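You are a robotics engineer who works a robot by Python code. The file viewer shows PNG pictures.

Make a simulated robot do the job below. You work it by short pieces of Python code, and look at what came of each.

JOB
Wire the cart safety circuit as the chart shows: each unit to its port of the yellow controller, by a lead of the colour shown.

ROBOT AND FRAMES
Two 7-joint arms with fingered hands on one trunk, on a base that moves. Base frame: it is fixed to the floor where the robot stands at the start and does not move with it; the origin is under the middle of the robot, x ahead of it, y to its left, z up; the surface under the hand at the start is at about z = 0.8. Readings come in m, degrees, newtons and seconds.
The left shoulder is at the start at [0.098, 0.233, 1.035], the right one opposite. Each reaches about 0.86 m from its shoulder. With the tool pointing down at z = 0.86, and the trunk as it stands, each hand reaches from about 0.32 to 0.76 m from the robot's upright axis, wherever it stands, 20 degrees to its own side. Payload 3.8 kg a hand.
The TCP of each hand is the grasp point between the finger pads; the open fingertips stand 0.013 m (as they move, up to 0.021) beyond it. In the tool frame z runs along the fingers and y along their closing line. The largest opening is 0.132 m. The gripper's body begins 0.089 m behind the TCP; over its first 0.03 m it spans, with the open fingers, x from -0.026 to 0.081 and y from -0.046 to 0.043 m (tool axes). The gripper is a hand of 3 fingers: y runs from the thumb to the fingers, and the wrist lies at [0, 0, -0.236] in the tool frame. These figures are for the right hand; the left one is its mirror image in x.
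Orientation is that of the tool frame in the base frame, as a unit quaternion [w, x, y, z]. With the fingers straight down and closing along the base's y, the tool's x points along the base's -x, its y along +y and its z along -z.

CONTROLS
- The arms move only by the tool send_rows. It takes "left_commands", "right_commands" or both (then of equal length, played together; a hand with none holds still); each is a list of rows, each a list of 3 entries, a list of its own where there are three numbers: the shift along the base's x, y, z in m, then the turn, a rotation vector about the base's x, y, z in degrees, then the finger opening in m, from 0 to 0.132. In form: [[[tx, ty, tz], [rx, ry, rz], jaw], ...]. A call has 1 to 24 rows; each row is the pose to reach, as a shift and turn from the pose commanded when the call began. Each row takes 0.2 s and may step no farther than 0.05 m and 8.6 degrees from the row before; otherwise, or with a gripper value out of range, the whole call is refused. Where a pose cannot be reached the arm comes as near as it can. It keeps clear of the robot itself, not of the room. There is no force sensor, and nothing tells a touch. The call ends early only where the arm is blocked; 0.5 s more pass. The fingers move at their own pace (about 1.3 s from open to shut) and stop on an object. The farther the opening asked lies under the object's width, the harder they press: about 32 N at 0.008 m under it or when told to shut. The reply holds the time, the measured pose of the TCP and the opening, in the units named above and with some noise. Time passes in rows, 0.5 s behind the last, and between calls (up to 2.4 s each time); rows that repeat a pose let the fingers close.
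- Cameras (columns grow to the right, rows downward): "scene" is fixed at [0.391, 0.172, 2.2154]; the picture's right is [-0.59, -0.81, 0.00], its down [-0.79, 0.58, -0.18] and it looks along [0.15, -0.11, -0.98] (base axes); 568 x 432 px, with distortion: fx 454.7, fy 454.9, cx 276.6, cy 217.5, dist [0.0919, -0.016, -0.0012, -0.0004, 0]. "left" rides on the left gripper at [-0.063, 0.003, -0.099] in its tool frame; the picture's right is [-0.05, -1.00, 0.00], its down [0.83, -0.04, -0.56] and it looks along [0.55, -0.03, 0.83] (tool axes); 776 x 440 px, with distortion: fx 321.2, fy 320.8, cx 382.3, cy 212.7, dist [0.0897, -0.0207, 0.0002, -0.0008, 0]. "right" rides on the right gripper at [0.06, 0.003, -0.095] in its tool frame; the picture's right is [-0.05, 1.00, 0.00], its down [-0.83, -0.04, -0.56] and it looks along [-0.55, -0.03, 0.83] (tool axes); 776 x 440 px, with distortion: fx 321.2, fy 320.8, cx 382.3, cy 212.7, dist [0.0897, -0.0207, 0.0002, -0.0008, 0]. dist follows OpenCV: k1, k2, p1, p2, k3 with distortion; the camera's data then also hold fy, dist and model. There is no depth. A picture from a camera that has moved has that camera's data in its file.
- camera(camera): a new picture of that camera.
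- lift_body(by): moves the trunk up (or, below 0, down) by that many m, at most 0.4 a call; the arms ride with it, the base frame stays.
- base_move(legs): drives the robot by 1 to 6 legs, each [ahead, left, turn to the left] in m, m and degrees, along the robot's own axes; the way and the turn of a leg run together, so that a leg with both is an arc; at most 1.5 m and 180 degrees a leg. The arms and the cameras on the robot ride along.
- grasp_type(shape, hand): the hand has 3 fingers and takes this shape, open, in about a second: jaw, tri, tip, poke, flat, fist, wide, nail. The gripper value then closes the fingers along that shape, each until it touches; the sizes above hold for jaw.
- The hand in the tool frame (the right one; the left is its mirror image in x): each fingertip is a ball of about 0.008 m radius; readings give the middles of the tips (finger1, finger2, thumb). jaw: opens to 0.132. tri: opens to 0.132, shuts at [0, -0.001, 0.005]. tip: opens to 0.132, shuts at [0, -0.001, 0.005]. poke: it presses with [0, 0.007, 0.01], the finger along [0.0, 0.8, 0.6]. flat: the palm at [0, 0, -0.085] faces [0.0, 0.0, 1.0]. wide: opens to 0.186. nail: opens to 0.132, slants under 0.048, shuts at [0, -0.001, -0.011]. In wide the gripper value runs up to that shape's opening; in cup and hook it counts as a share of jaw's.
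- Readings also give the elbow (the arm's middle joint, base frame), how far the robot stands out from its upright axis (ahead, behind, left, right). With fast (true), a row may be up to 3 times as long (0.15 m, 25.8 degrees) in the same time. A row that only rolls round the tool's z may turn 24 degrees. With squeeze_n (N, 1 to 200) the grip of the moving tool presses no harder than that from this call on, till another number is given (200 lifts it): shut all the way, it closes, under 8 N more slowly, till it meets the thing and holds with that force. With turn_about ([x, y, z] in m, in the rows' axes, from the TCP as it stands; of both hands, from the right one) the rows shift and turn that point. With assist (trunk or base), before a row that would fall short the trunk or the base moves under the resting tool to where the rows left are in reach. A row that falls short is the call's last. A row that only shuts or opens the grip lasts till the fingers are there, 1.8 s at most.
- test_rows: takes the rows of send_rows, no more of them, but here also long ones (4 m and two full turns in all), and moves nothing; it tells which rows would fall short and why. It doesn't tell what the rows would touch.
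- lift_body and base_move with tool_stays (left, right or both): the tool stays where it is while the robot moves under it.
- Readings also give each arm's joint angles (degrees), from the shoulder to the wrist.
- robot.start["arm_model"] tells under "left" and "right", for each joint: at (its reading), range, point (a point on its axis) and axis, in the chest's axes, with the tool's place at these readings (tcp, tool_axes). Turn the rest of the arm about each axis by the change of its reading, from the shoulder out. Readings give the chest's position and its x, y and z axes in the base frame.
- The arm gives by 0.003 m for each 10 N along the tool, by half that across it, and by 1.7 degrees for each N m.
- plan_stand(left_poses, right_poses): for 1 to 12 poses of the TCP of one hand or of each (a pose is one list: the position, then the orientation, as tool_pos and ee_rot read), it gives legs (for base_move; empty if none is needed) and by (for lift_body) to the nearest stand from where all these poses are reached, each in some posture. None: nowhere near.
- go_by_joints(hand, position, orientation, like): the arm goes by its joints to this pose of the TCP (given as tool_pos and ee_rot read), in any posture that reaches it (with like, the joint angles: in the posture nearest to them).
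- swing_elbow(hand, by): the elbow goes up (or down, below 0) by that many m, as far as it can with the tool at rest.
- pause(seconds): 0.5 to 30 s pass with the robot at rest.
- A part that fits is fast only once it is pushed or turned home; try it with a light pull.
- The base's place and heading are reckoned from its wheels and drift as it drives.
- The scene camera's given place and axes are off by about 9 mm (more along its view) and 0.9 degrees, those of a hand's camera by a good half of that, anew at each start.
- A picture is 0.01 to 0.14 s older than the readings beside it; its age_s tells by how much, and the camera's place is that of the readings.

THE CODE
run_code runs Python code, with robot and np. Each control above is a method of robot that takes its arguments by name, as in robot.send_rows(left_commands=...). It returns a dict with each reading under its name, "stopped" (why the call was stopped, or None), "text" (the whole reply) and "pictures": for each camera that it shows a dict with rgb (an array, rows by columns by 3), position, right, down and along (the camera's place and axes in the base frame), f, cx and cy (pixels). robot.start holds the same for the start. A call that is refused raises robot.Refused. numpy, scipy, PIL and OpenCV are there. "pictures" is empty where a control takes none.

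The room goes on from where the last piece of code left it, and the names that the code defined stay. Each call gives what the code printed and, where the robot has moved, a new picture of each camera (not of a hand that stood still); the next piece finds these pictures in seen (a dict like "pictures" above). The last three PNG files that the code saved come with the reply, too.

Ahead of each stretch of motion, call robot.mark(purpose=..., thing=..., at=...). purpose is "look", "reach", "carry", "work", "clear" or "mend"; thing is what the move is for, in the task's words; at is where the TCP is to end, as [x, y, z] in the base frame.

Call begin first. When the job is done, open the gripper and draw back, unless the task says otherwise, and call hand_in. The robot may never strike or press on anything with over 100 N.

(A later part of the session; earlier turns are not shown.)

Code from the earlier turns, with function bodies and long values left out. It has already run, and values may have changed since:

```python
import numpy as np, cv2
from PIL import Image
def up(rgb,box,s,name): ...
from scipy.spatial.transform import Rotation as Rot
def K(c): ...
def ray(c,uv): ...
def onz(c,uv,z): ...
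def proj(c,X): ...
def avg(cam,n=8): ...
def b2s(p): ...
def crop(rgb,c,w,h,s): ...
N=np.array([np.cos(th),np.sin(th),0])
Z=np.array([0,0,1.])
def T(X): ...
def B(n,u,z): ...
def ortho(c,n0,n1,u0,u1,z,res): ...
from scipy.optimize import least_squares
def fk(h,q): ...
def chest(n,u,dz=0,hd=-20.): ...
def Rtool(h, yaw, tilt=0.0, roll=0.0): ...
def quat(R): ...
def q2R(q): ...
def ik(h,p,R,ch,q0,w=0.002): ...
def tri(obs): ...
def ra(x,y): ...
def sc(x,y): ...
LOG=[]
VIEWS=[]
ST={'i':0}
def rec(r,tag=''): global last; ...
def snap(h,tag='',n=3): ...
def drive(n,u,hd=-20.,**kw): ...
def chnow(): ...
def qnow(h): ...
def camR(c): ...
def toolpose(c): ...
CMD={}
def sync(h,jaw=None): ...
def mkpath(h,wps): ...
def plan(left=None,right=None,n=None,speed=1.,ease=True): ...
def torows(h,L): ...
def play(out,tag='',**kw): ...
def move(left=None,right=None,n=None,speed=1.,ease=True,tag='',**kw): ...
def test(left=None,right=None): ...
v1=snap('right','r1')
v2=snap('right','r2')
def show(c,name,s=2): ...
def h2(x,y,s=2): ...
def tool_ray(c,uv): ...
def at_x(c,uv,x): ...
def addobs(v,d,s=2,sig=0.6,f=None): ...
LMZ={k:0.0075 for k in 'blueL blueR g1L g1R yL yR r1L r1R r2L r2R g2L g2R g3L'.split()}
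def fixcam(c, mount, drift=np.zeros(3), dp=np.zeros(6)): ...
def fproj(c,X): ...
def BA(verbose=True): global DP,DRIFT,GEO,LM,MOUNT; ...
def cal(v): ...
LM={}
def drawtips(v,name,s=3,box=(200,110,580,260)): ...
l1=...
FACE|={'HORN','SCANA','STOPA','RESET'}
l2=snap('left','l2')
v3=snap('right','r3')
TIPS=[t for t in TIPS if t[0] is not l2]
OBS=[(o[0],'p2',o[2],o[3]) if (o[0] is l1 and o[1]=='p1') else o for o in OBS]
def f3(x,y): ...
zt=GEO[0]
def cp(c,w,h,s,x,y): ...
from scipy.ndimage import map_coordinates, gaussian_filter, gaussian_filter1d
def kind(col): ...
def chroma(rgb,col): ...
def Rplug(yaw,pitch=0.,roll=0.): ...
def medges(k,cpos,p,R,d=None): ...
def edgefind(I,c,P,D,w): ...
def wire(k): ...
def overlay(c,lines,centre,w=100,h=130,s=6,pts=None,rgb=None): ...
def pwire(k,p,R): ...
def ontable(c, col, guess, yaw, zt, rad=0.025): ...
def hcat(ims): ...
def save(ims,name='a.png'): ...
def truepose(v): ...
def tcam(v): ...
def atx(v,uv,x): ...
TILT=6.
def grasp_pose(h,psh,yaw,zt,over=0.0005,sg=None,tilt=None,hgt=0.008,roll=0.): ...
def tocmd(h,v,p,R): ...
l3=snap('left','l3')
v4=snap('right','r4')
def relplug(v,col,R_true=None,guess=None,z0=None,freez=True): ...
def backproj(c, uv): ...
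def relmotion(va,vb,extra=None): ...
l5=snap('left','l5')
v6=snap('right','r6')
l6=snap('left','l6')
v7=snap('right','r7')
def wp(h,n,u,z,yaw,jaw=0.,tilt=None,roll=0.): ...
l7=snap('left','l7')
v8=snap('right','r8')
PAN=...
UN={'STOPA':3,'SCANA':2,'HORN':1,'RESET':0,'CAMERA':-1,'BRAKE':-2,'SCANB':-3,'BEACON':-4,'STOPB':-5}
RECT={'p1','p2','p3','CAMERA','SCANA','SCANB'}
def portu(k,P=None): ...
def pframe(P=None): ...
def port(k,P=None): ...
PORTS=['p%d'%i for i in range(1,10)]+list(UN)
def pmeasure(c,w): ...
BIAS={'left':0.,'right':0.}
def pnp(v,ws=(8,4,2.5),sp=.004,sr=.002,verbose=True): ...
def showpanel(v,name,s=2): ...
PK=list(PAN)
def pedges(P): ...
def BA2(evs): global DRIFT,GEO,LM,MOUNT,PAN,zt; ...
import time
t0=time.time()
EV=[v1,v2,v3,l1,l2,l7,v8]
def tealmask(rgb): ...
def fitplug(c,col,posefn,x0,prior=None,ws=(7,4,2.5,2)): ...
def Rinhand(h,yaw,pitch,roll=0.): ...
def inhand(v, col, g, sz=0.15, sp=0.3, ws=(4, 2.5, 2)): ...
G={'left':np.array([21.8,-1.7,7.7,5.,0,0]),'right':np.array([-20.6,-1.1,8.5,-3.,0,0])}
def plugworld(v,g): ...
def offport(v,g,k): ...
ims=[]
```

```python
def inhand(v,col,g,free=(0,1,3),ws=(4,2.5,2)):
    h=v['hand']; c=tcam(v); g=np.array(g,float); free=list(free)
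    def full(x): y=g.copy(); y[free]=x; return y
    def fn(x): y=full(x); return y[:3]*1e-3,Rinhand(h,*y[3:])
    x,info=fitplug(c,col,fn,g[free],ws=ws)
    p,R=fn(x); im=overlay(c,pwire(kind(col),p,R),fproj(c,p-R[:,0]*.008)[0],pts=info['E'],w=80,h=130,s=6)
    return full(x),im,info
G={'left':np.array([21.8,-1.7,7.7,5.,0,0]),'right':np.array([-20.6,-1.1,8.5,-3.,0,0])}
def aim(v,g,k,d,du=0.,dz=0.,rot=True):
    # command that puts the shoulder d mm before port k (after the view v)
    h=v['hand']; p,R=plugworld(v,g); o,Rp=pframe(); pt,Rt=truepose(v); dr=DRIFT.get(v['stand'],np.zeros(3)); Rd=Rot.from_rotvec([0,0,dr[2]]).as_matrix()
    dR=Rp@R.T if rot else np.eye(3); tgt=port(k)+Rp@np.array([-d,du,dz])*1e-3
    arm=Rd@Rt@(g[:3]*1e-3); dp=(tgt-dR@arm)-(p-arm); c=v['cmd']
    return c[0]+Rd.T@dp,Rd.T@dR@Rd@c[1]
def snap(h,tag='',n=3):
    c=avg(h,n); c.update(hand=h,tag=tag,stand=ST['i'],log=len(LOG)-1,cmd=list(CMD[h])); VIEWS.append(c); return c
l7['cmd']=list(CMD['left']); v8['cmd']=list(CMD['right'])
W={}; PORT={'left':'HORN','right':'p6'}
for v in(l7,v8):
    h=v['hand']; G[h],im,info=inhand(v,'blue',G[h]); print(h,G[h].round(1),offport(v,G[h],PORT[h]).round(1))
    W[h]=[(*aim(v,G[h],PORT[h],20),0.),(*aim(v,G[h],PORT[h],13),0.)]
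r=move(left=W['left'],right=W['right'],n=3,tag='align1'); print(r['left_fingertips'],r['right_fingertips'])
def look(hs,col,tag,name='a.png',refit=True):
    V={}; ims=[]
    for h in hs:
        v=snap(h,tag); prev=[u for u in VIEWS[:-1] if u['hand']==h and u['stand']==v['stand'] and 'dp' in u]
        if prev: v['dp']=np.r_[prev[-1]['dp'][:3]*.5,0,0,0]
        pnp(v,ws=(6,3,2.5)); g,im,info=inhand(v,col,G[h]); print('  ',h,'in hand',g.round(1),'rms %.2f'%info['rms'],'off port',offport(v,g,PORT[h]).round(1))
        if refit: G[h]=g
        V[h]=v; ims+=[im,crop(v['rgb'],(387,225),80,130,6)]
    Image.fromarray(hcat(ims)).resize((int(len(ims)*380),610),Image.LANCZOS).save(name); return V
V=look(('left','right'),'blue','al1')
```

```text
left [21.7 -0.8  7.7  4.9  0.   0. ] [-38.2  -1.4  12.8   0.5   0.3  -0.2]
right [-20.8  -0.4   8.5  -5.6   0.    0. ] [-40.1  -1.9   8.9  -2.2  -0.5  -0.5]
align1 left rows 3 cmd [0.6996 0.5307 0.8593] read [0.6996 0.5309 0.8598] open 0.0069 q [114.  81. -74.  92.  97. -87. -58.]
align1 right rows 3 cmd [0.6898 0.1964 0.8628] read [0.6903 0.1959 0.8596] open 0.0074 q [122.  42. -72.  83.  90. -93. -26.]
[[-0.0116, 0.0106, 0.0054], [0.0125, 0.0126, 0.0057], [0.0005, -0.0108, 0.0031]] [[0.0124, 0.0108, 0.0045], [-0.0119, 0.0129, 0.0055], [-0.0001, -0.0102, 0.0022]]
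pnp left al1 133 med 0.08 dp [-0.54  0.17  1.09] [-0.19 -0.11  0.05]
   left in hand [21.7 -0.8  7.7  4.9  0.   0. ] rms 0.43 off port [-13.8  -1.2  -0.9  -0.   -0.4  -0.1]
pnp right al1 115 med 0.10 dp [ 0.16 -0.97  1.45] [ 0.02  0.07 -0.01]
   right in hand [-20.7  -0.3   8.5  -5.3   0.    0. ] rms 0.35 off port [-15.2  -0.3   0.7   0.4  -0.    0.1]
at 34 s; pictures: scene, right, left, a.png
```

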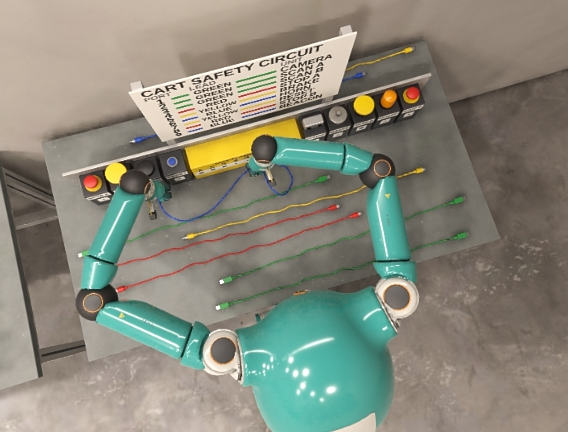

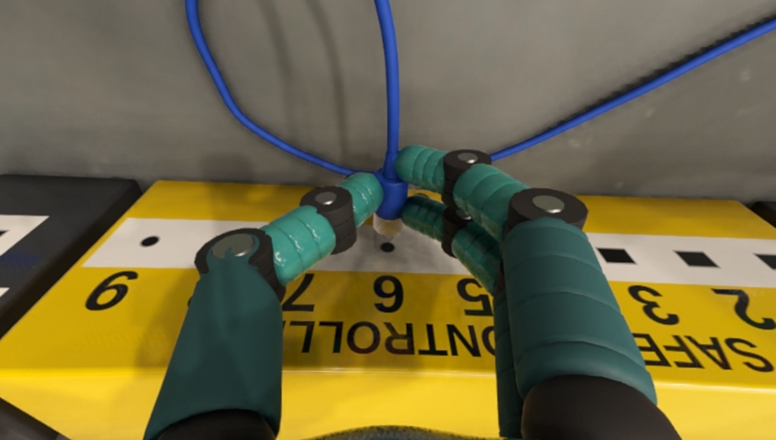

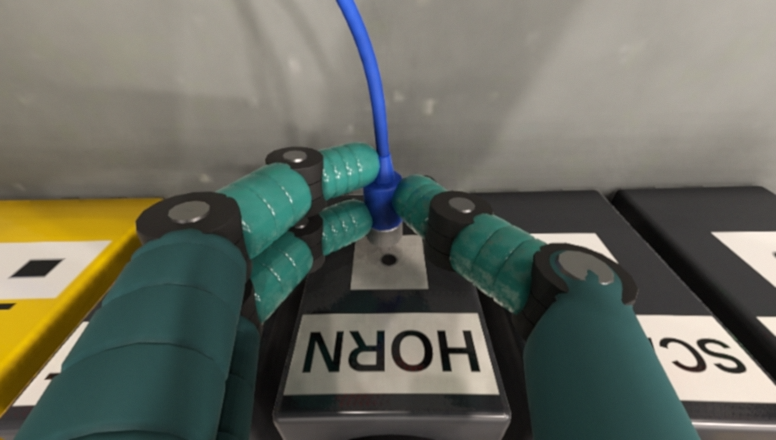

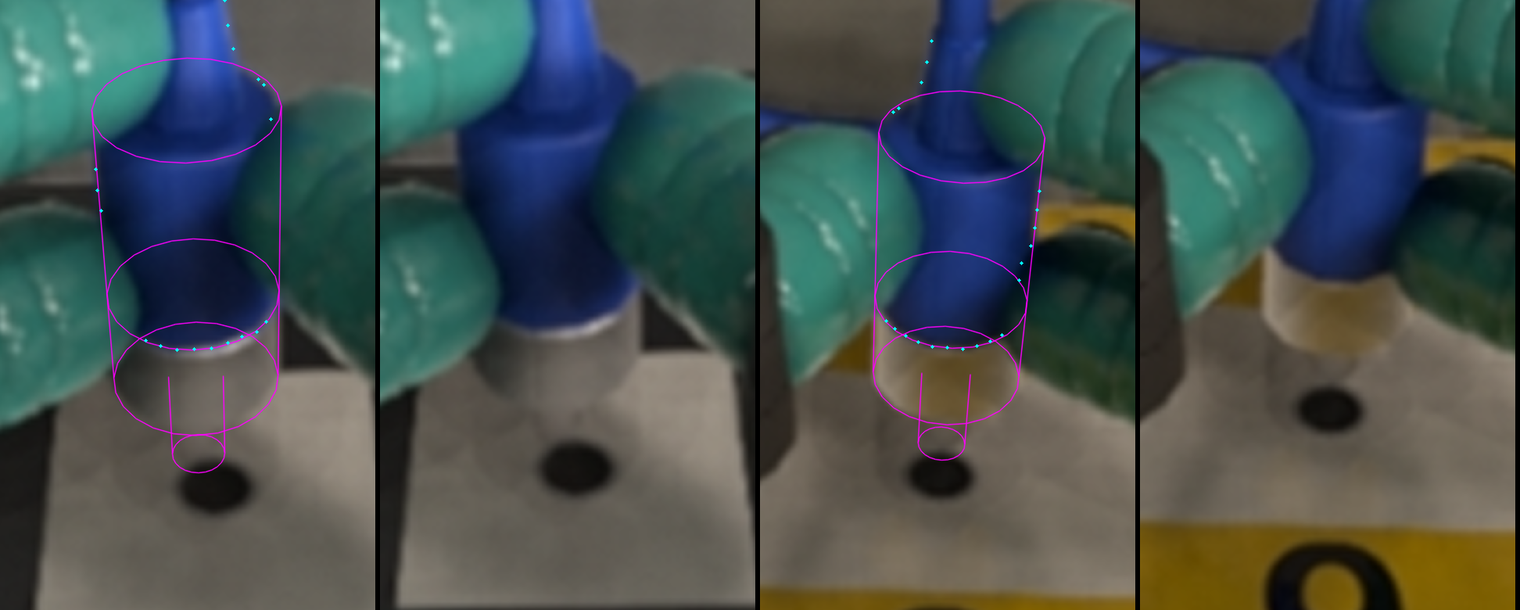

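```python
robot.mark(purpose='work',thing='plug the blue lead into port 6 and HORN',at=(port('p6')-N*.02).tolist())
W={h:[(*aim(V[h],G[h],PORT[h],9.5,rot=False),0.)] for h in V}
r=move(left=W['left'],right=W['right'],n=2,tag='mouth1'); print(r['left_fingertips'],r['right_fingertips'])
V=look(('left','right'),'blue','mo1')
```

```text
mouth1 left rows 2 cmd [0.7039 0.5319 0.8601] read [0.7041 0.5318 0.8604] open 0.0069 q [114.  80. -74.  91.  97. -87. -59.]
mouth1 right rows 2 cmd [0.6955 0.1966 0.8622] read [0.698  0.1969 0.8599] open 0.0074 q [122.  41. -72.  81.  89. -93. -28.]
[[-0.0116, 0.0106, 0.0054], [0.0125, 0.0126, 0.0057], [0.0005, -0.0108, 0.0031]] [[0.0124, 0.0108, 0.0045], [-0.0119, 0.0129, 0.0055], [-0.0001, -0.0102, 0.0022]]
pnp left mo1 130 med 0.08 dp [-0.21 -0.42  0.02] [-0.12 -0.1  -0.02]
   left in hand [21.7 -0.8  7.7  4.8  0.   0. ] rms 0.41 off port [-9.8  0.2  1.1 -0.  -0.3 -0.1]
pnp right mo1 106 med 0.10 dp [-0.84 -0.87  0.44] [0.   0.02 0.03]
   right in hand [-20.6  -0.5   8.5  -6.    0.    0. ] rms 0.43 off port [-9.6 -0.5  1.  -0.3  0.   0.1]
at 35 s; pictures: scene, right, left, a.png
```

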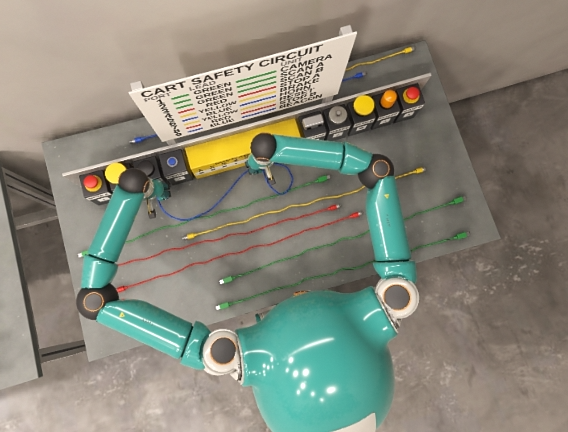

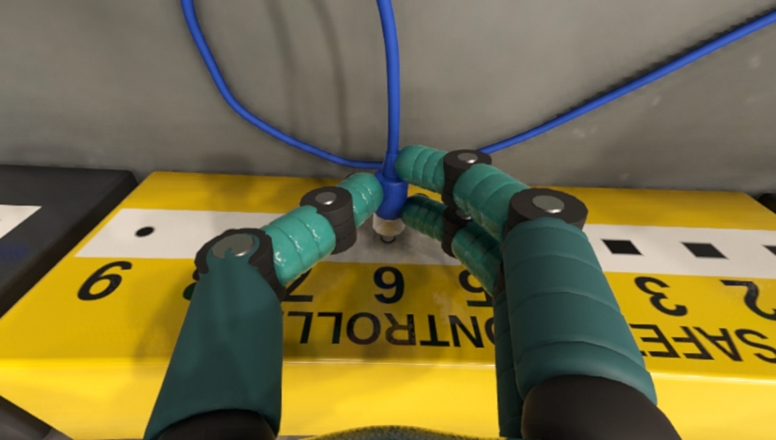

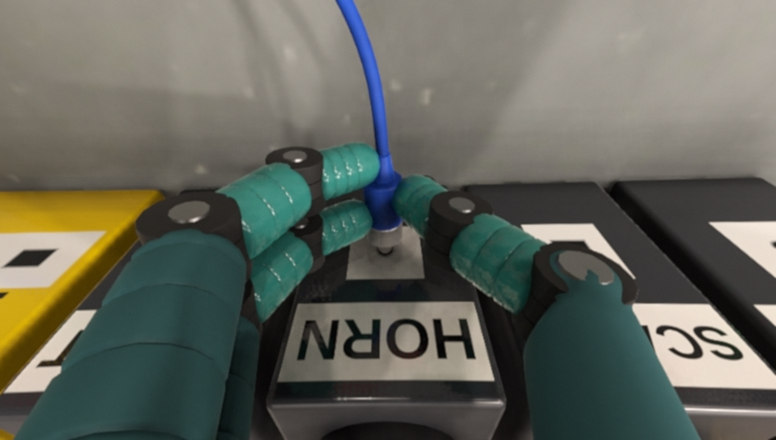

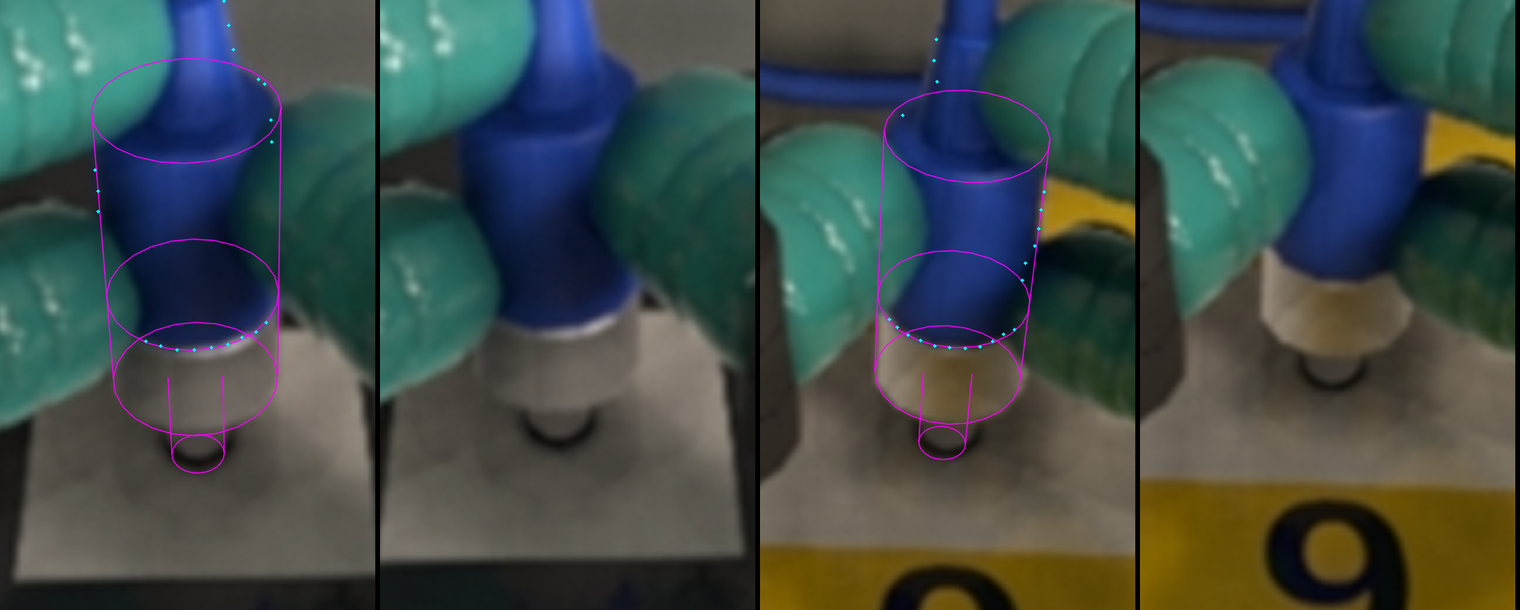

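```python
G['right'][1]=-0.1; G['right'][3]=-5.3
W={h:[(*aim(V[h],G[h],PORT[h],5,dz=0.3,rot=False),0.),(*aim(V[h],G[h],PORT[h],-2.5,dz=0.3,rot=False),0.)] for h in V}
G0={h:G[h].copy() for h in G}
r=move(left=W['left'],right=W['right'],n=5,tag='push1'); print(r['left_fingertips'],r['right_fingertips'])
V=look(('left','right'),'blue','pu1',refit=False)
```

```text
push1 left rows 5 cmd [0.7163 0.5315 0.8593] read [0.7124 0.5319 0.8609] open 0.0069 q [114.  78. -74.  88.  96. -88. -60.]
push1 right rows 5 cmd [0.7076 0.1964 0.8615] read [0.7041 0.1971 0.86  ] open 0.0078 q [122.  40. -72.  78.  89. -93. -30.]
[[-0.0116, 0.0106, 0.0054], [0.0125, 0.0126, 0.0057], [0.0005, -0.0108, 0.0031]] [[0.0116, 0.0131, 0.0043], [-0.012, 0.0128, 0.0059], [0.0001, -0.0112, 0.004]]
pnp left pu1 118 med 0.09 dp [-0.19  0.06 -0.11] [-0.07  0.09 -0.03]
   left in hand [21.4 -0.7  7.7  4.7  0.   0. ] rms 0.21 off port [-1.3 -0.1  0.7 -0.2 -0.6 -0. ]
pnp right pu1 107 med 0.11 dp [-0.92 -0.93  0.25] [ 0.03  0.02 -0.07]
   right in hand [-16.9  -1.8   8.5 -10.2   0.    0. ] rms 0.42 off port [-6.4 -0.1  0.9 -4.3 -0.2  0.1]
at 36 s; pictures: scene, right, left, a.png
```

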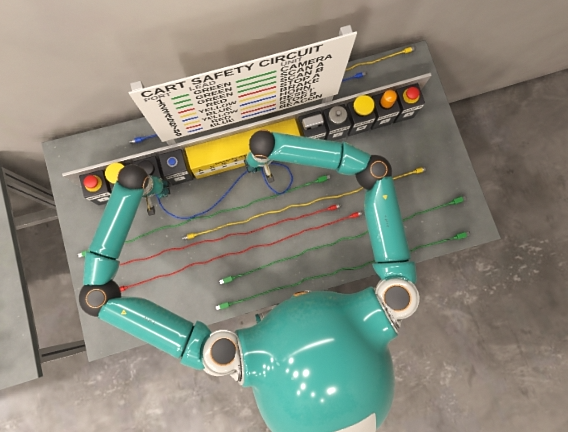

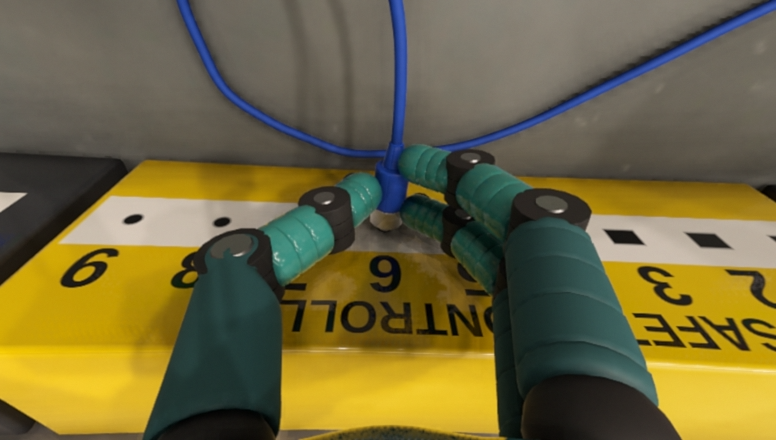

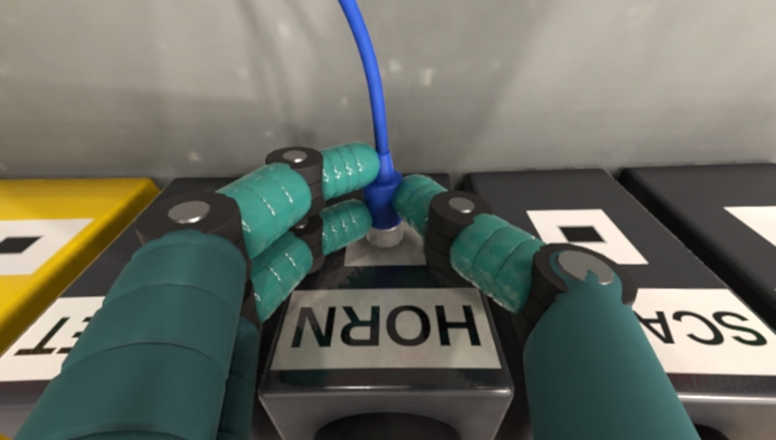

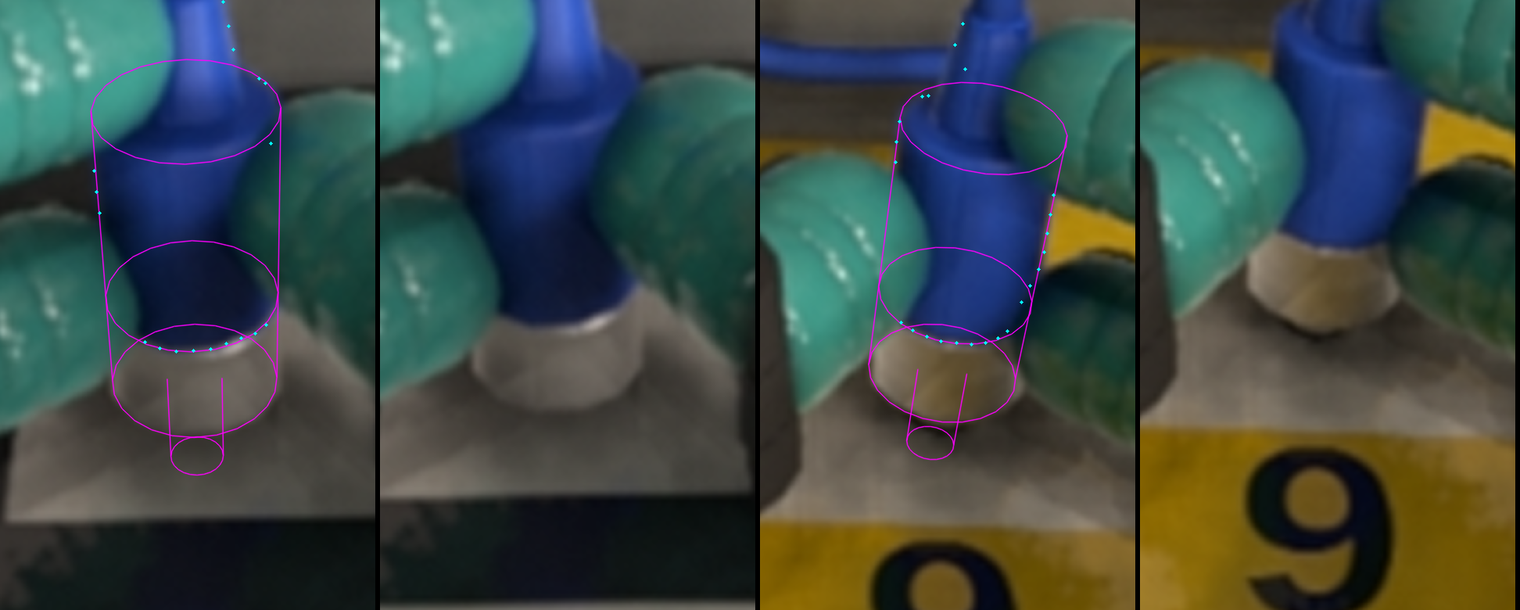

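```python
def byt(h,tag): return [v for v in VIEWS if v['hand']==h and v['tag']==tag][-1]
def bright(im,g=1.7): return np.clip(im.astype(float)*g,0,255).astype(np.uint8)
Image.fromarray(np.vstack([np.hstack([bright(crop(byt(h,t)['rgb'],(388,cy),62,92,8)) for t in('al1','mo1','pu1')]) for h,cy in(('right',205),('left',218))])).save('a.png')
for h in V:
    for t in('mo1','pu1'):
        v=byt(h,t); g,im,info=inhand(v,'blue',G[h],free=(0,1,3,4),ws=(7,4,2.5,2)); print(h,t,g.round(1),offport(v,g,PORT[h]).round(1),'tool-cmd',(T(truepose(v)[0]-v['cmd'][0])*1e3).round(1),np.degrees(T(Rot.from_matrix(truepose(v)[1]@v['cmd'][1].T).as_rotvec())).round(2))
```

```text
left mo1 [22.9 -0.6  7.7  4.5  4.8  0. ] [-8.7 -0.1  1.3 -0.4  4.5 -0.1] tool-cmd [-0.6 -0.9  1.2] [-0.29  0.02 -0.02]
left pu1 [22.  -0.7  7.7  4.7  2.7  0. ] [-0.6 -0.1  0.7 -0.3  2.2 -0. ] tool-cmd [-4.  -0.7  1.7] [-0.23  0.3  -0.14]
right mo1 [-20.   -0.6   8.5  -6.   -2.3   0. ] [-10.1  -0.6   0.9  -0.4  -2.2   0.1] tool-cmd [ 2.4 -0.2 -0.2] [-0.43  0.54 -0.24]
right pu1 [-18.4  -1.8   8.5 -10.1   6.2   0. ] [-4.9  0.1  1.1 -4.2  5.9  0.1] tool-cmd [-3.   1.8  0.9] [-0.41  0.8   0.03]
at 36 s; pictures: a.png
```

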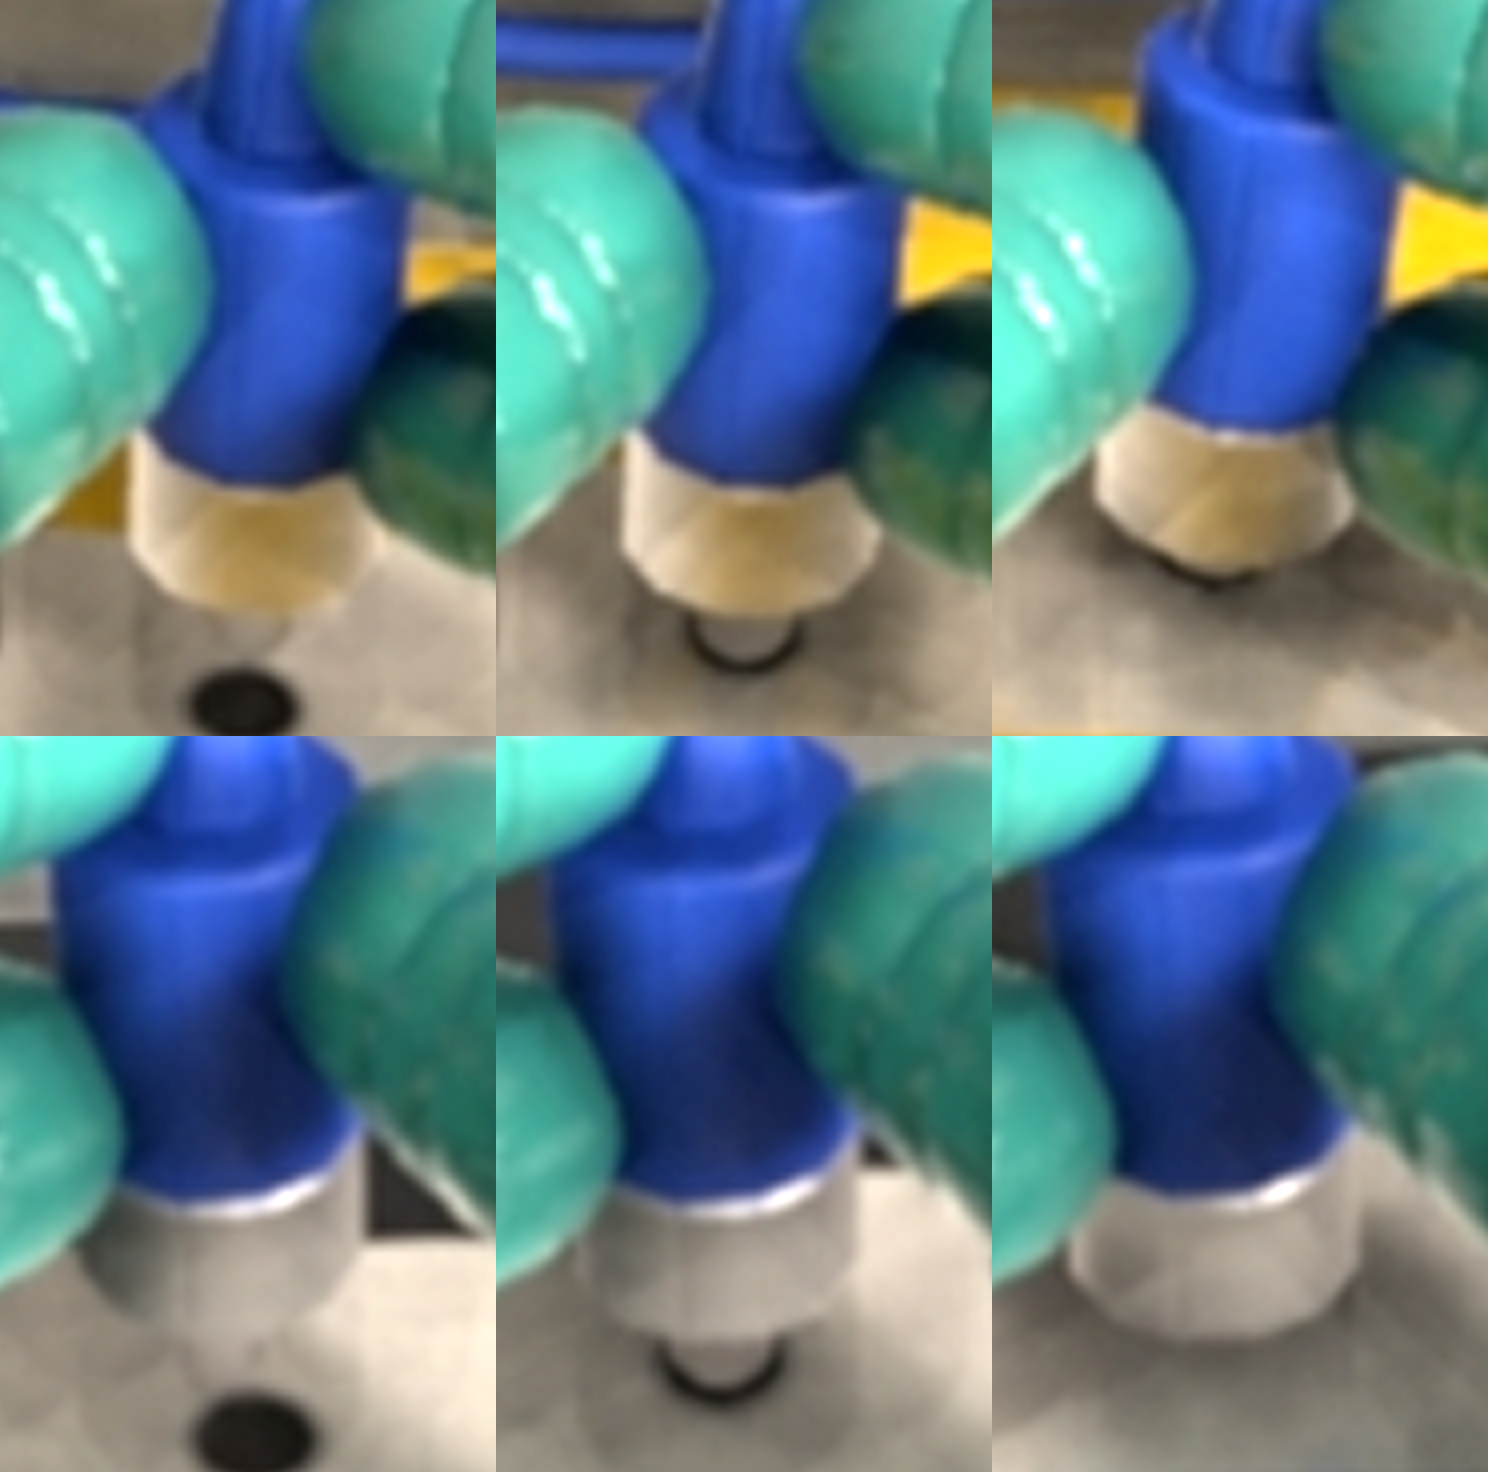

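```python
def alongray(h,g,dz):
    # slide the estimate along the camera ray by dz (mm, tool z)
    o=tcam(V[h])['position']*1e3; g=g.copy(); d=g[:3]-o; g[:3]+=d/d[2]*dz; return g
G['left']=alongray('left',inhand(V['left'],'blue',G['left'])[0],0.8)
g=alongray('right',np.array([-18.4,-1.8,8.5,-10.1,5.5,0]),1.5); G['right']=g
for h in V: print(h,G[h].round(1),offport(V[h],G[h],PORT[h]).round(1))
# unloaded offset between true and commanded pose, from the view at the mouth
def relaxed(v,v0):
    u=dict(v); pt,Rt=truepose(v); p0,R0_=truepose(v0); u['cmd']=[pt-(p0-v0['cmd'][0]),v0['cmd'][1]@R0_.T@Rt,0]; return u
vR=relaxed(V['right'],byt('right','mo1')); vL=relaxed(V['left'],byt('left','mo1'))
pr,Rr=aim(vR,G['right'],'p6',4.0); pl,Rl=aim(vL,G['left'],'HORN',2.3,rot=False); Rl=CMD['left'][1]
print(T(pr-CMD['right'][0])*1e3,T(pl-CMD['left'][0])*1e3)
robot.mark(purpose='mend',thing='square the cocked blue plug in port 6',at=pr.tolist())
r=move(left=[(pl,Rl,0.)],right=[(pr,Rr,0.)],n=4,tag='relax1'); print(r['left_fingertips'],r['right_fingertips'])
V=look(('left','right'),'blue','rx1',refit=False)
for h in V:
    v=V[h]; g,im,info=inhand(v,'blue',G[h],free=(0,1,3,4),ws=(7,4,2.5,2)); print(h,g.round(1),offport(v,g,PORT[h]).round(1),'tool-cmd',(T(truepose(v)[0]-v['cmd'][0])*1e3).round(1))
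```

```text
left [22.  -0.7  8.5  4.7  0.   0. ] [-0.6 -0.1 -0.1 -0.2 -0.6 -0. ]
right [-19.5  -1.9  10.  -10.1   5.5   0. ] [-3.7  0.1 -0.3 -4.2  5.3  0.1]
[-4.8116  0.3608  3.2335] [-5.1311  0.2311  0.5809]
relax1 left rows 4 cmd [0.7111 0.5317 0.8599] read [0.7121 0.5318 0.8613] open 0.0068 q [114.  79. -74.  89.  96. -87. -60.]
relax1 right rows 4 cmd [0.7028 0.1967 0.8647] read [0.7061 0.1964 0.8618] open 0.0075 q [122.  38. -71.  72.  93. -95. -38.]
[[-0.0116, 0.0106, 0.0054], [0.0128, 0.0117, 0.0046], [0.0005, -0.0108, 0.0031]] [[0.0116, 0.0131, 0.0043], [-0.0118, 0.0128, 0.005], [0.0001, -0.0112, 0.004]]
pnp left rx1 122 med 0.09 dp [-0.3   0.06 -0.11] [-0.09 -0.02  0.01]
   left in hand [22.3 -0.8  8.5  4.8  0.   0. ] rms 0.38 off port [-0.7 -0.1  0.3 -0.1 -0.2 -0.1]
pnp right rx1 110 med 0.13 dp [ 0.17 -0.46  0.9 ] [-0.02  0.06 -0.08]
   right in hand [-19.   -2.1  10.  -10.4   5.5   0. ] rms 0.27 off port [-4.1  0.1  0.5 -0.2  0.3 -0.1]
left [22.5 -0.9  8.5  4.8  1.2  0. ] [-0.4 -0.1  0.3 -0.   1.  -0.1] tool-cmd [ 0.7 -1.1  1.4]
right [-18.5  -2.   10.  -10.3   3.5   0. ] [-4.6  0.1  0.5 -0.  -1.7 -0.1] tool-cmd [2.6 0.2 0.2]
at 38 s; pictures: scene, right, a.png
```

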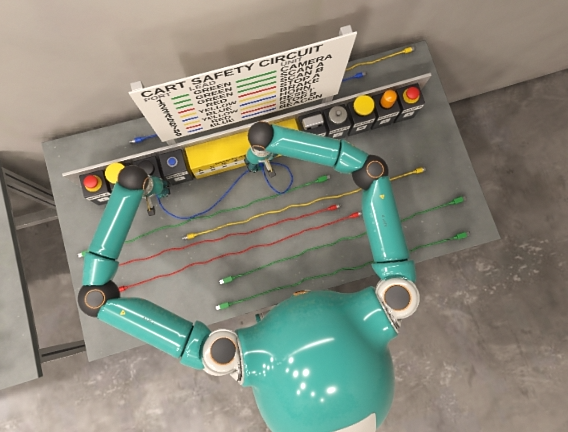

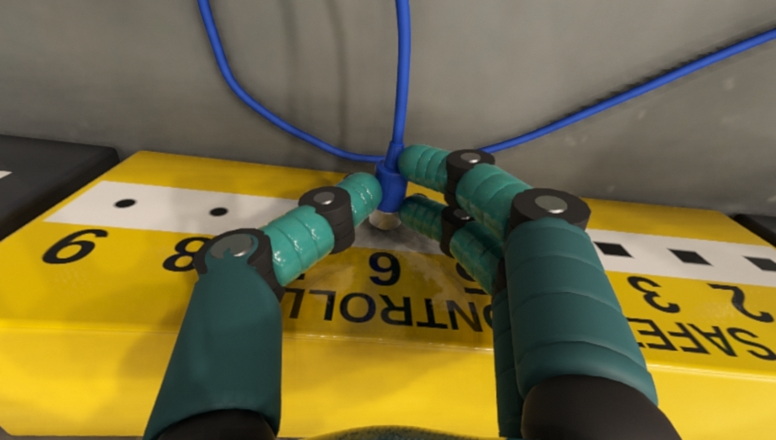

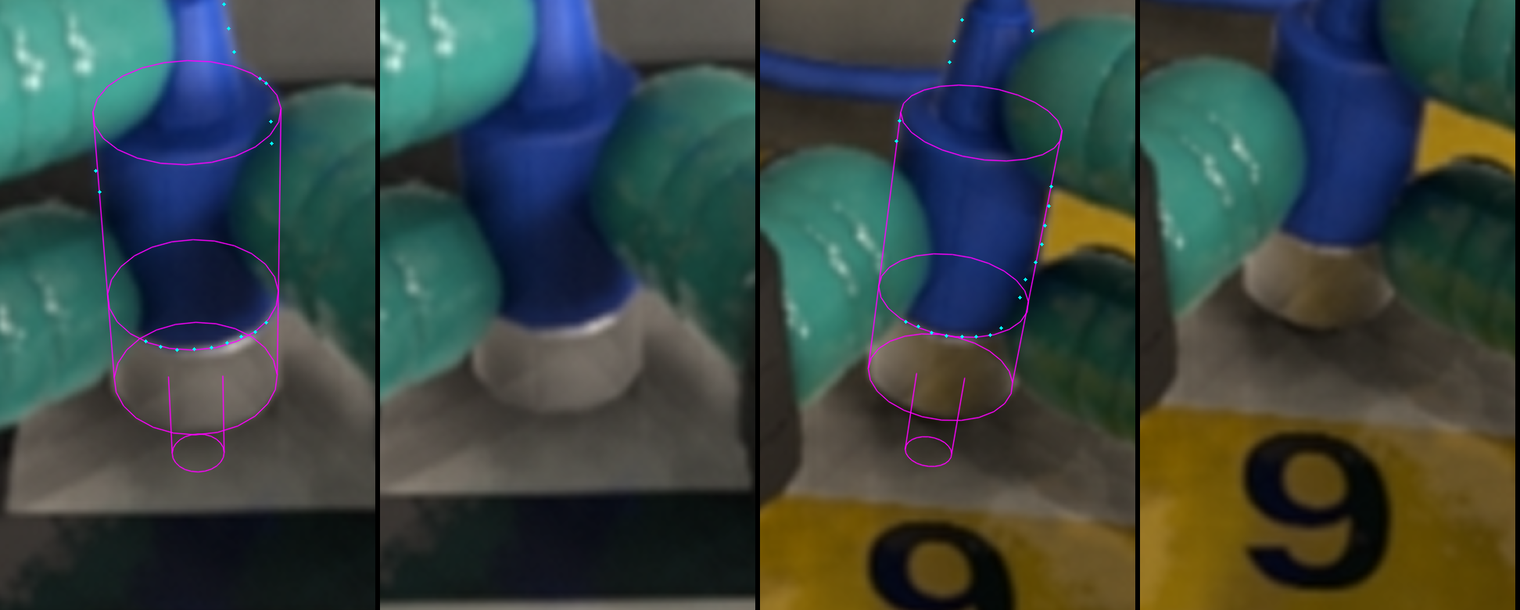

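```python
G['right']=np.array([-19.,-2.1,10.,-10.4,5.,0])
robot.mark(purpose='work',thing='press the blue plug home in port 6',at=(port('p6')-N*.02).tolist())
pr,Rr=aim(V['right'],G['right'],'p6',-2.,dz=0.4,du=0.1,rot=False); print(T(pr-CMD['right'][0])*1e3)
r=move(right=[(pr,Rr,0.)],n=3,tag='push2'); print(r['right_fingertips'])
V.update(look(('right',),'blue','pu2',refit=False))
v=V['right']; h='right'; g,im,info=inhand(v,'blue',G[h],free=(0,1,3,4),ws=(7,4,2.5,2)); print(h,g.round(1),offport(v,g,PORT[h]).round(1),'tool-cmd',(T(truepose(v)[0]-v['cmd'][0])*1e3).round(1))
```

```text
[ 6.1513 -0.0837 -0.0756]
push2 right rows 3 cmd [0.7089 0.1966 0.8647] read [0.7073 0.1979 0.863 ] open 0.0079 q [122.  38. -71.  71.  94. -95. -39.]
[[0.0118, 0.0134, 0.0065], [-0.0118, 0.0128, 0.005], [-0.0009, -0.0099, 0.0025]]
pnp right pu2 110 med 0.15 dp [-1.04 -1.07 -1.01] [-0.04  0.05 -0.13]
   right in hand [-17.1  -2.2  10.  -13.7   5.    0. ] rms 0.43 off port [-3.9  0.8  0.1 -3.3 -0.5 -0.5]
right [-16.   -2.   10.  -13.2   0.    0. ] [-5.1  0.8  0.1 -2.8 -5.5 -0.4] tool-cmd [-1.4  1.4  0. ]
at 39 s; pictures: scene, a.png
```

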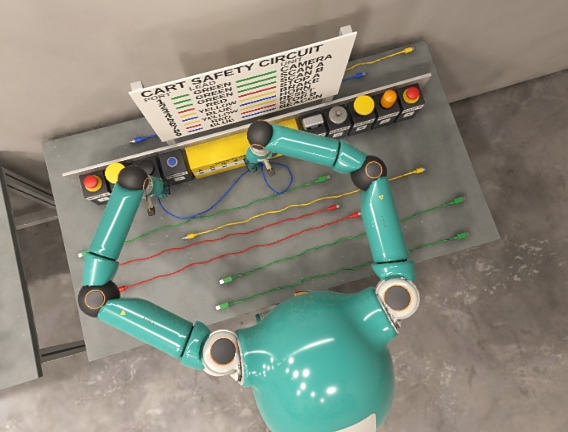

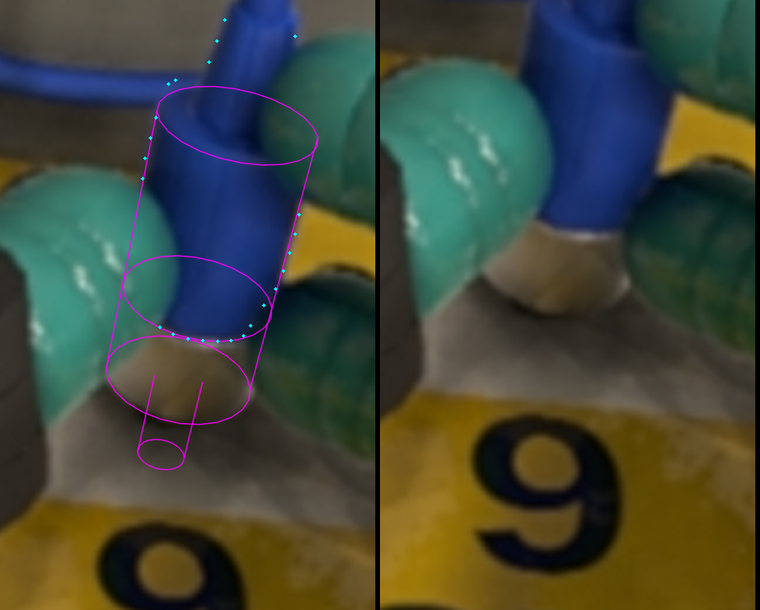

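```python
robot.mark(purpose='mend',thing='grip the blue plug in port 6 anew',at=(port('p6')-N*.026).tolist())
vR=relaxed(V['right'],byt('right','mo1'))
gnew=np.array([-21.3,-0.5,7.0,-3.,0,0])
pr,Rr=aim(vR,gnew,'p6',4.5)
p0,R0c,_=CMD['right']; pb=vR['cmd'][0]
Wr=plan(right=[(pb,R0c,0.)],n=1)['right']+[[pb,R0c,0.024]]
CMDs=list(CMD['right']); CMD['right']=[pb,R0c,0.024]; Wr+=plan(right=[(pr,Rr,0.024)],n=3)['right']; CMD['right']=CMDs
pl,Rl,_=CMD['left']; pl=pl+N*.0012
Wl=[[pl,Rl,0.],[pl,Rl,0.024]]+[[pl+Z*z,Rl,0.024] for z in(0,0,0)]
r=play({'left':Wl,'right':Wr},'regrip'); print(r['left_fingertips'],r['right_fingertips'])
G['right']=gnew
V=look(('left','right'),'blue','rg1',refit=False)
def inport(v,col,k,x0=(-1,0,0),name=None):
    # plug with its pin in port k: depth, yaw, pitch (turning about a point 2 mm inside the mouth)
    c=cal(v); o,Rp=pframe()
    def fn(x): R=Rp@Rot.from_euler('ZY',[x[1],-x[2]],degrees=True).as_matrix(); return port(k)+Rp[:,0]*.002+R[:,0]*(x[0]-2)*1e-3,R
    x,info=fitplug(c,col,fn,x0,ws=(6,4,2.5,2)); p,R=fn(x)
    return x,overlay(c,pwire(kind(col),p,R),fproj(c,p-R[:,0]*.012)[0],pts=info['E'],w=80,h=130,s=6),info
ims=[]
for h,x0 in(('left',(-.5,0,0)),('right',(-4,0,3))):
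    x,im,info=inport(V[h],'blue',PORT[h],x0); print(h,x,info['rms']); ims.append(im)
save(ims,'b.png')
```

```text
regrip left rows 5 cmd [0.7123 0.5317 0.8599] read [0.7118 0.5319 0.8612] open 0.0255 q [114.  79. -74.  88.  96. -87. -60.]
regrip right rows 5 cmd [0.7    0.1979 0.8596] read [0.7029 0.1992 0.8552] open 0.0234 q [122.  40. -72.  80.  89. -92. -26.]
[[-0.0116, 0.0202, 0.0053], [0.0118, 0.0198, 0.0057], [-0.0008, -0.021, 0.0043]] [[0.0114, 0.0204, 0.0058], [-0.0117, 0.0203, 0.0054], [-0.0006, -0.0212, 0.005]]
pnp left rg1 122 med 0.11 dp [-0.84  0.84  1.05] [-0.09  0.    0.09]
   left in hand [21.4 -0.2  8.5  4.5  0.   0. ] rms 0.20 off port [-0.8 -0.1  0.5 -0.4 -0.2 -0.1]
pnp right rg1 99 med 0.09 dp [-1.38 -0.74  0.37] [ 0.05  0.12 -0.03]
   right in hand [-22.3  -0.7   7.   -6.7   0.    0. ] rms 0.38 off port [-3.1  0.4 -0.3 -3.7  0.2 -0.3]
left [-0.6759 -0.0252 -1.0102] 0.23486740349999827
right [-5.481  -3.374  -4.4988] 0.2183345855773893
at 41 s; pictures: scene, right, left, a.png, b.png
```

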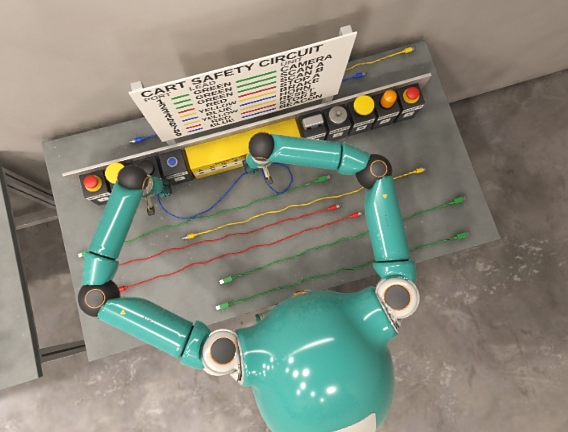

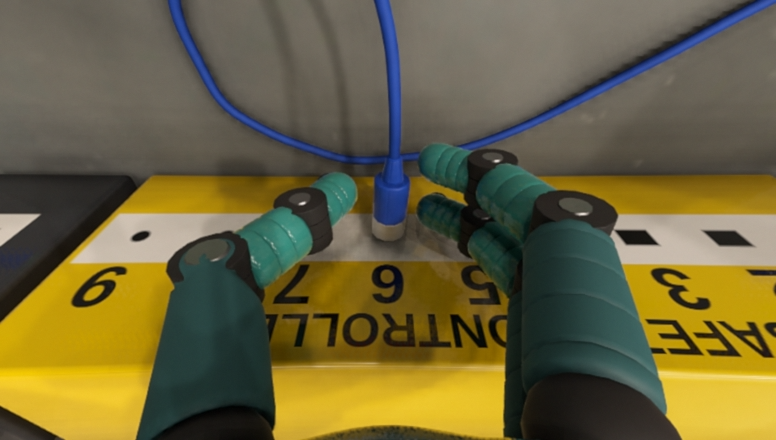

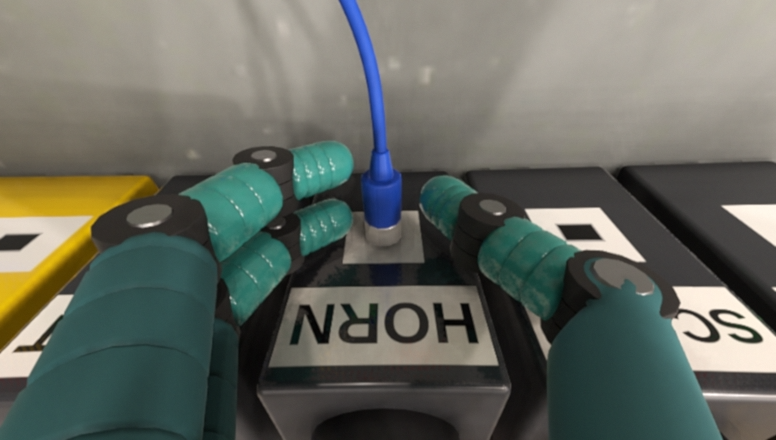

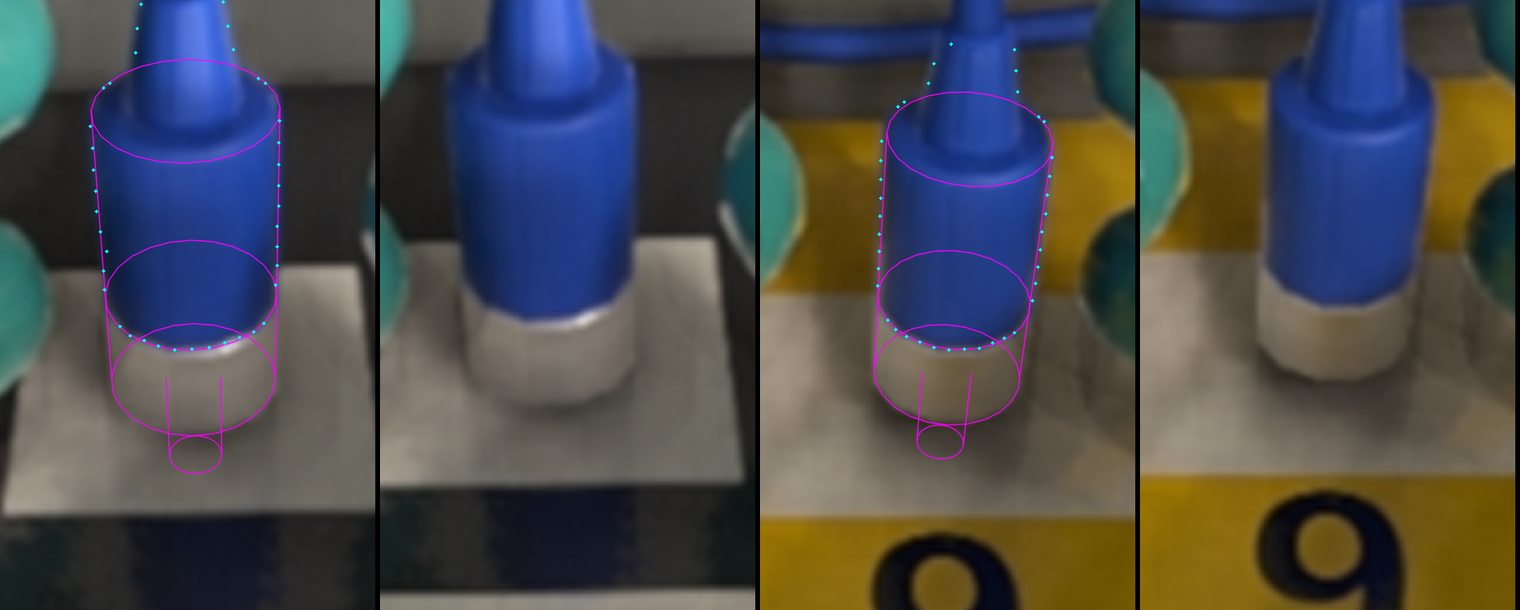

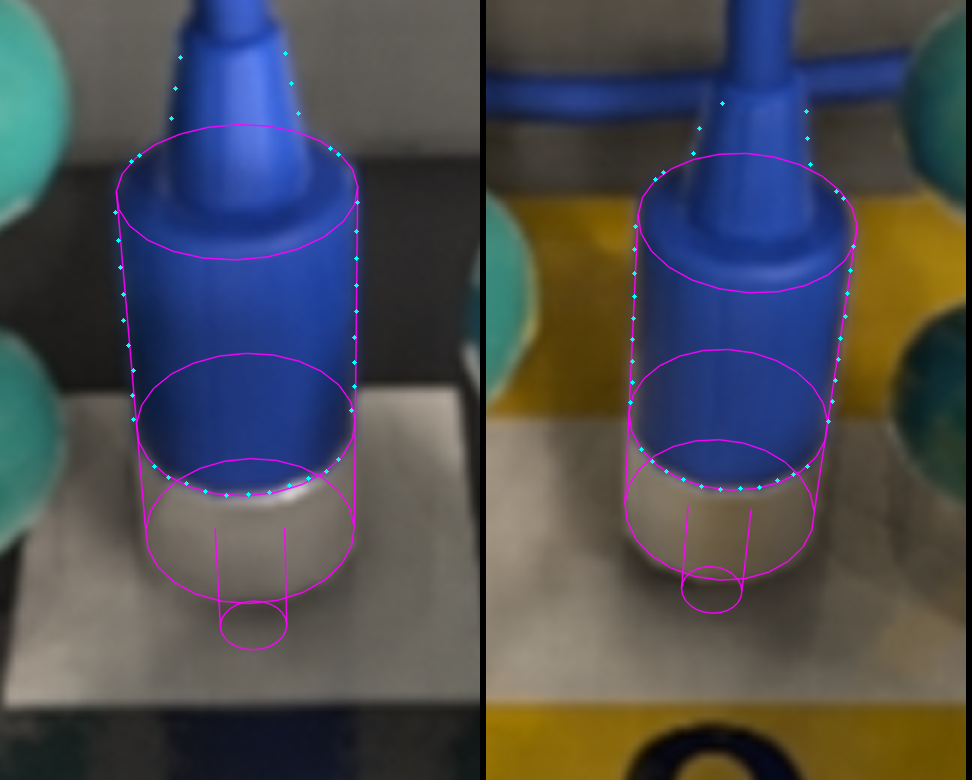

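```python
g=np.array([-21.8,-0.4,7.0,-5.3,0,0]); G['right']=g
pr,Rr=aim(V['right'],g,'p6',3.0); print(T(pr-CMD['right'][0])*1e3)
r=play({'right':[[pr,Rr,0.],[pr,Rr,0.],[pr,Rr,0.]]},'close3',squeeze_n=32); print(r['right_fingertips'])
def report(h,col):
    v=V[h]; g,im,info=inhand(v,col,G[h],free=(0,1,3,4),ws=(7,4,2.5,2)); print(h,'free pitch',g.round(1),offport(v,g,PORT[h]).round(1),'tool-cmd',(T(truepose(v)[0]-v['cmd'][0])*1e3).round(1))
V.update(look(('right',),'blue','cl3')); report('right','blue')
```

```text
[ 0.6372 -1.6091  0.4097]
close3 right rows 3 cmd [0.7006 0.1963 0.86  ] read [0.7045 0.1965 0.857 ] open 0.0073 q [122.  40. -72.  79.  89. -93. -28.]
[[0.0116, 0.0131, 0.0053], [-0.012, 0.0136, 0.0051], [-0.0008, -0.0114, 0.004]]
pnp right cl3 105 med 0.11 dp [ 0.1  -0.87  0.61] [-0.02  0.03 -0.03]
   right in hand [-21.   -0.8   7.   -8.2   0.    0. ] rms 0.41 off port [-3.7 -0.6  0.3 -3.  -0.1 -0.2]
right free pitch [-18.9   0.2   7.   -5.2  -9.1   0. ] [-5.9  0.1  0.  -0.  -9.3 -0.2] tool-cmd [ 2.7  0.3 -0.3]
at 42 s; pictures: scene, right, a.png
```

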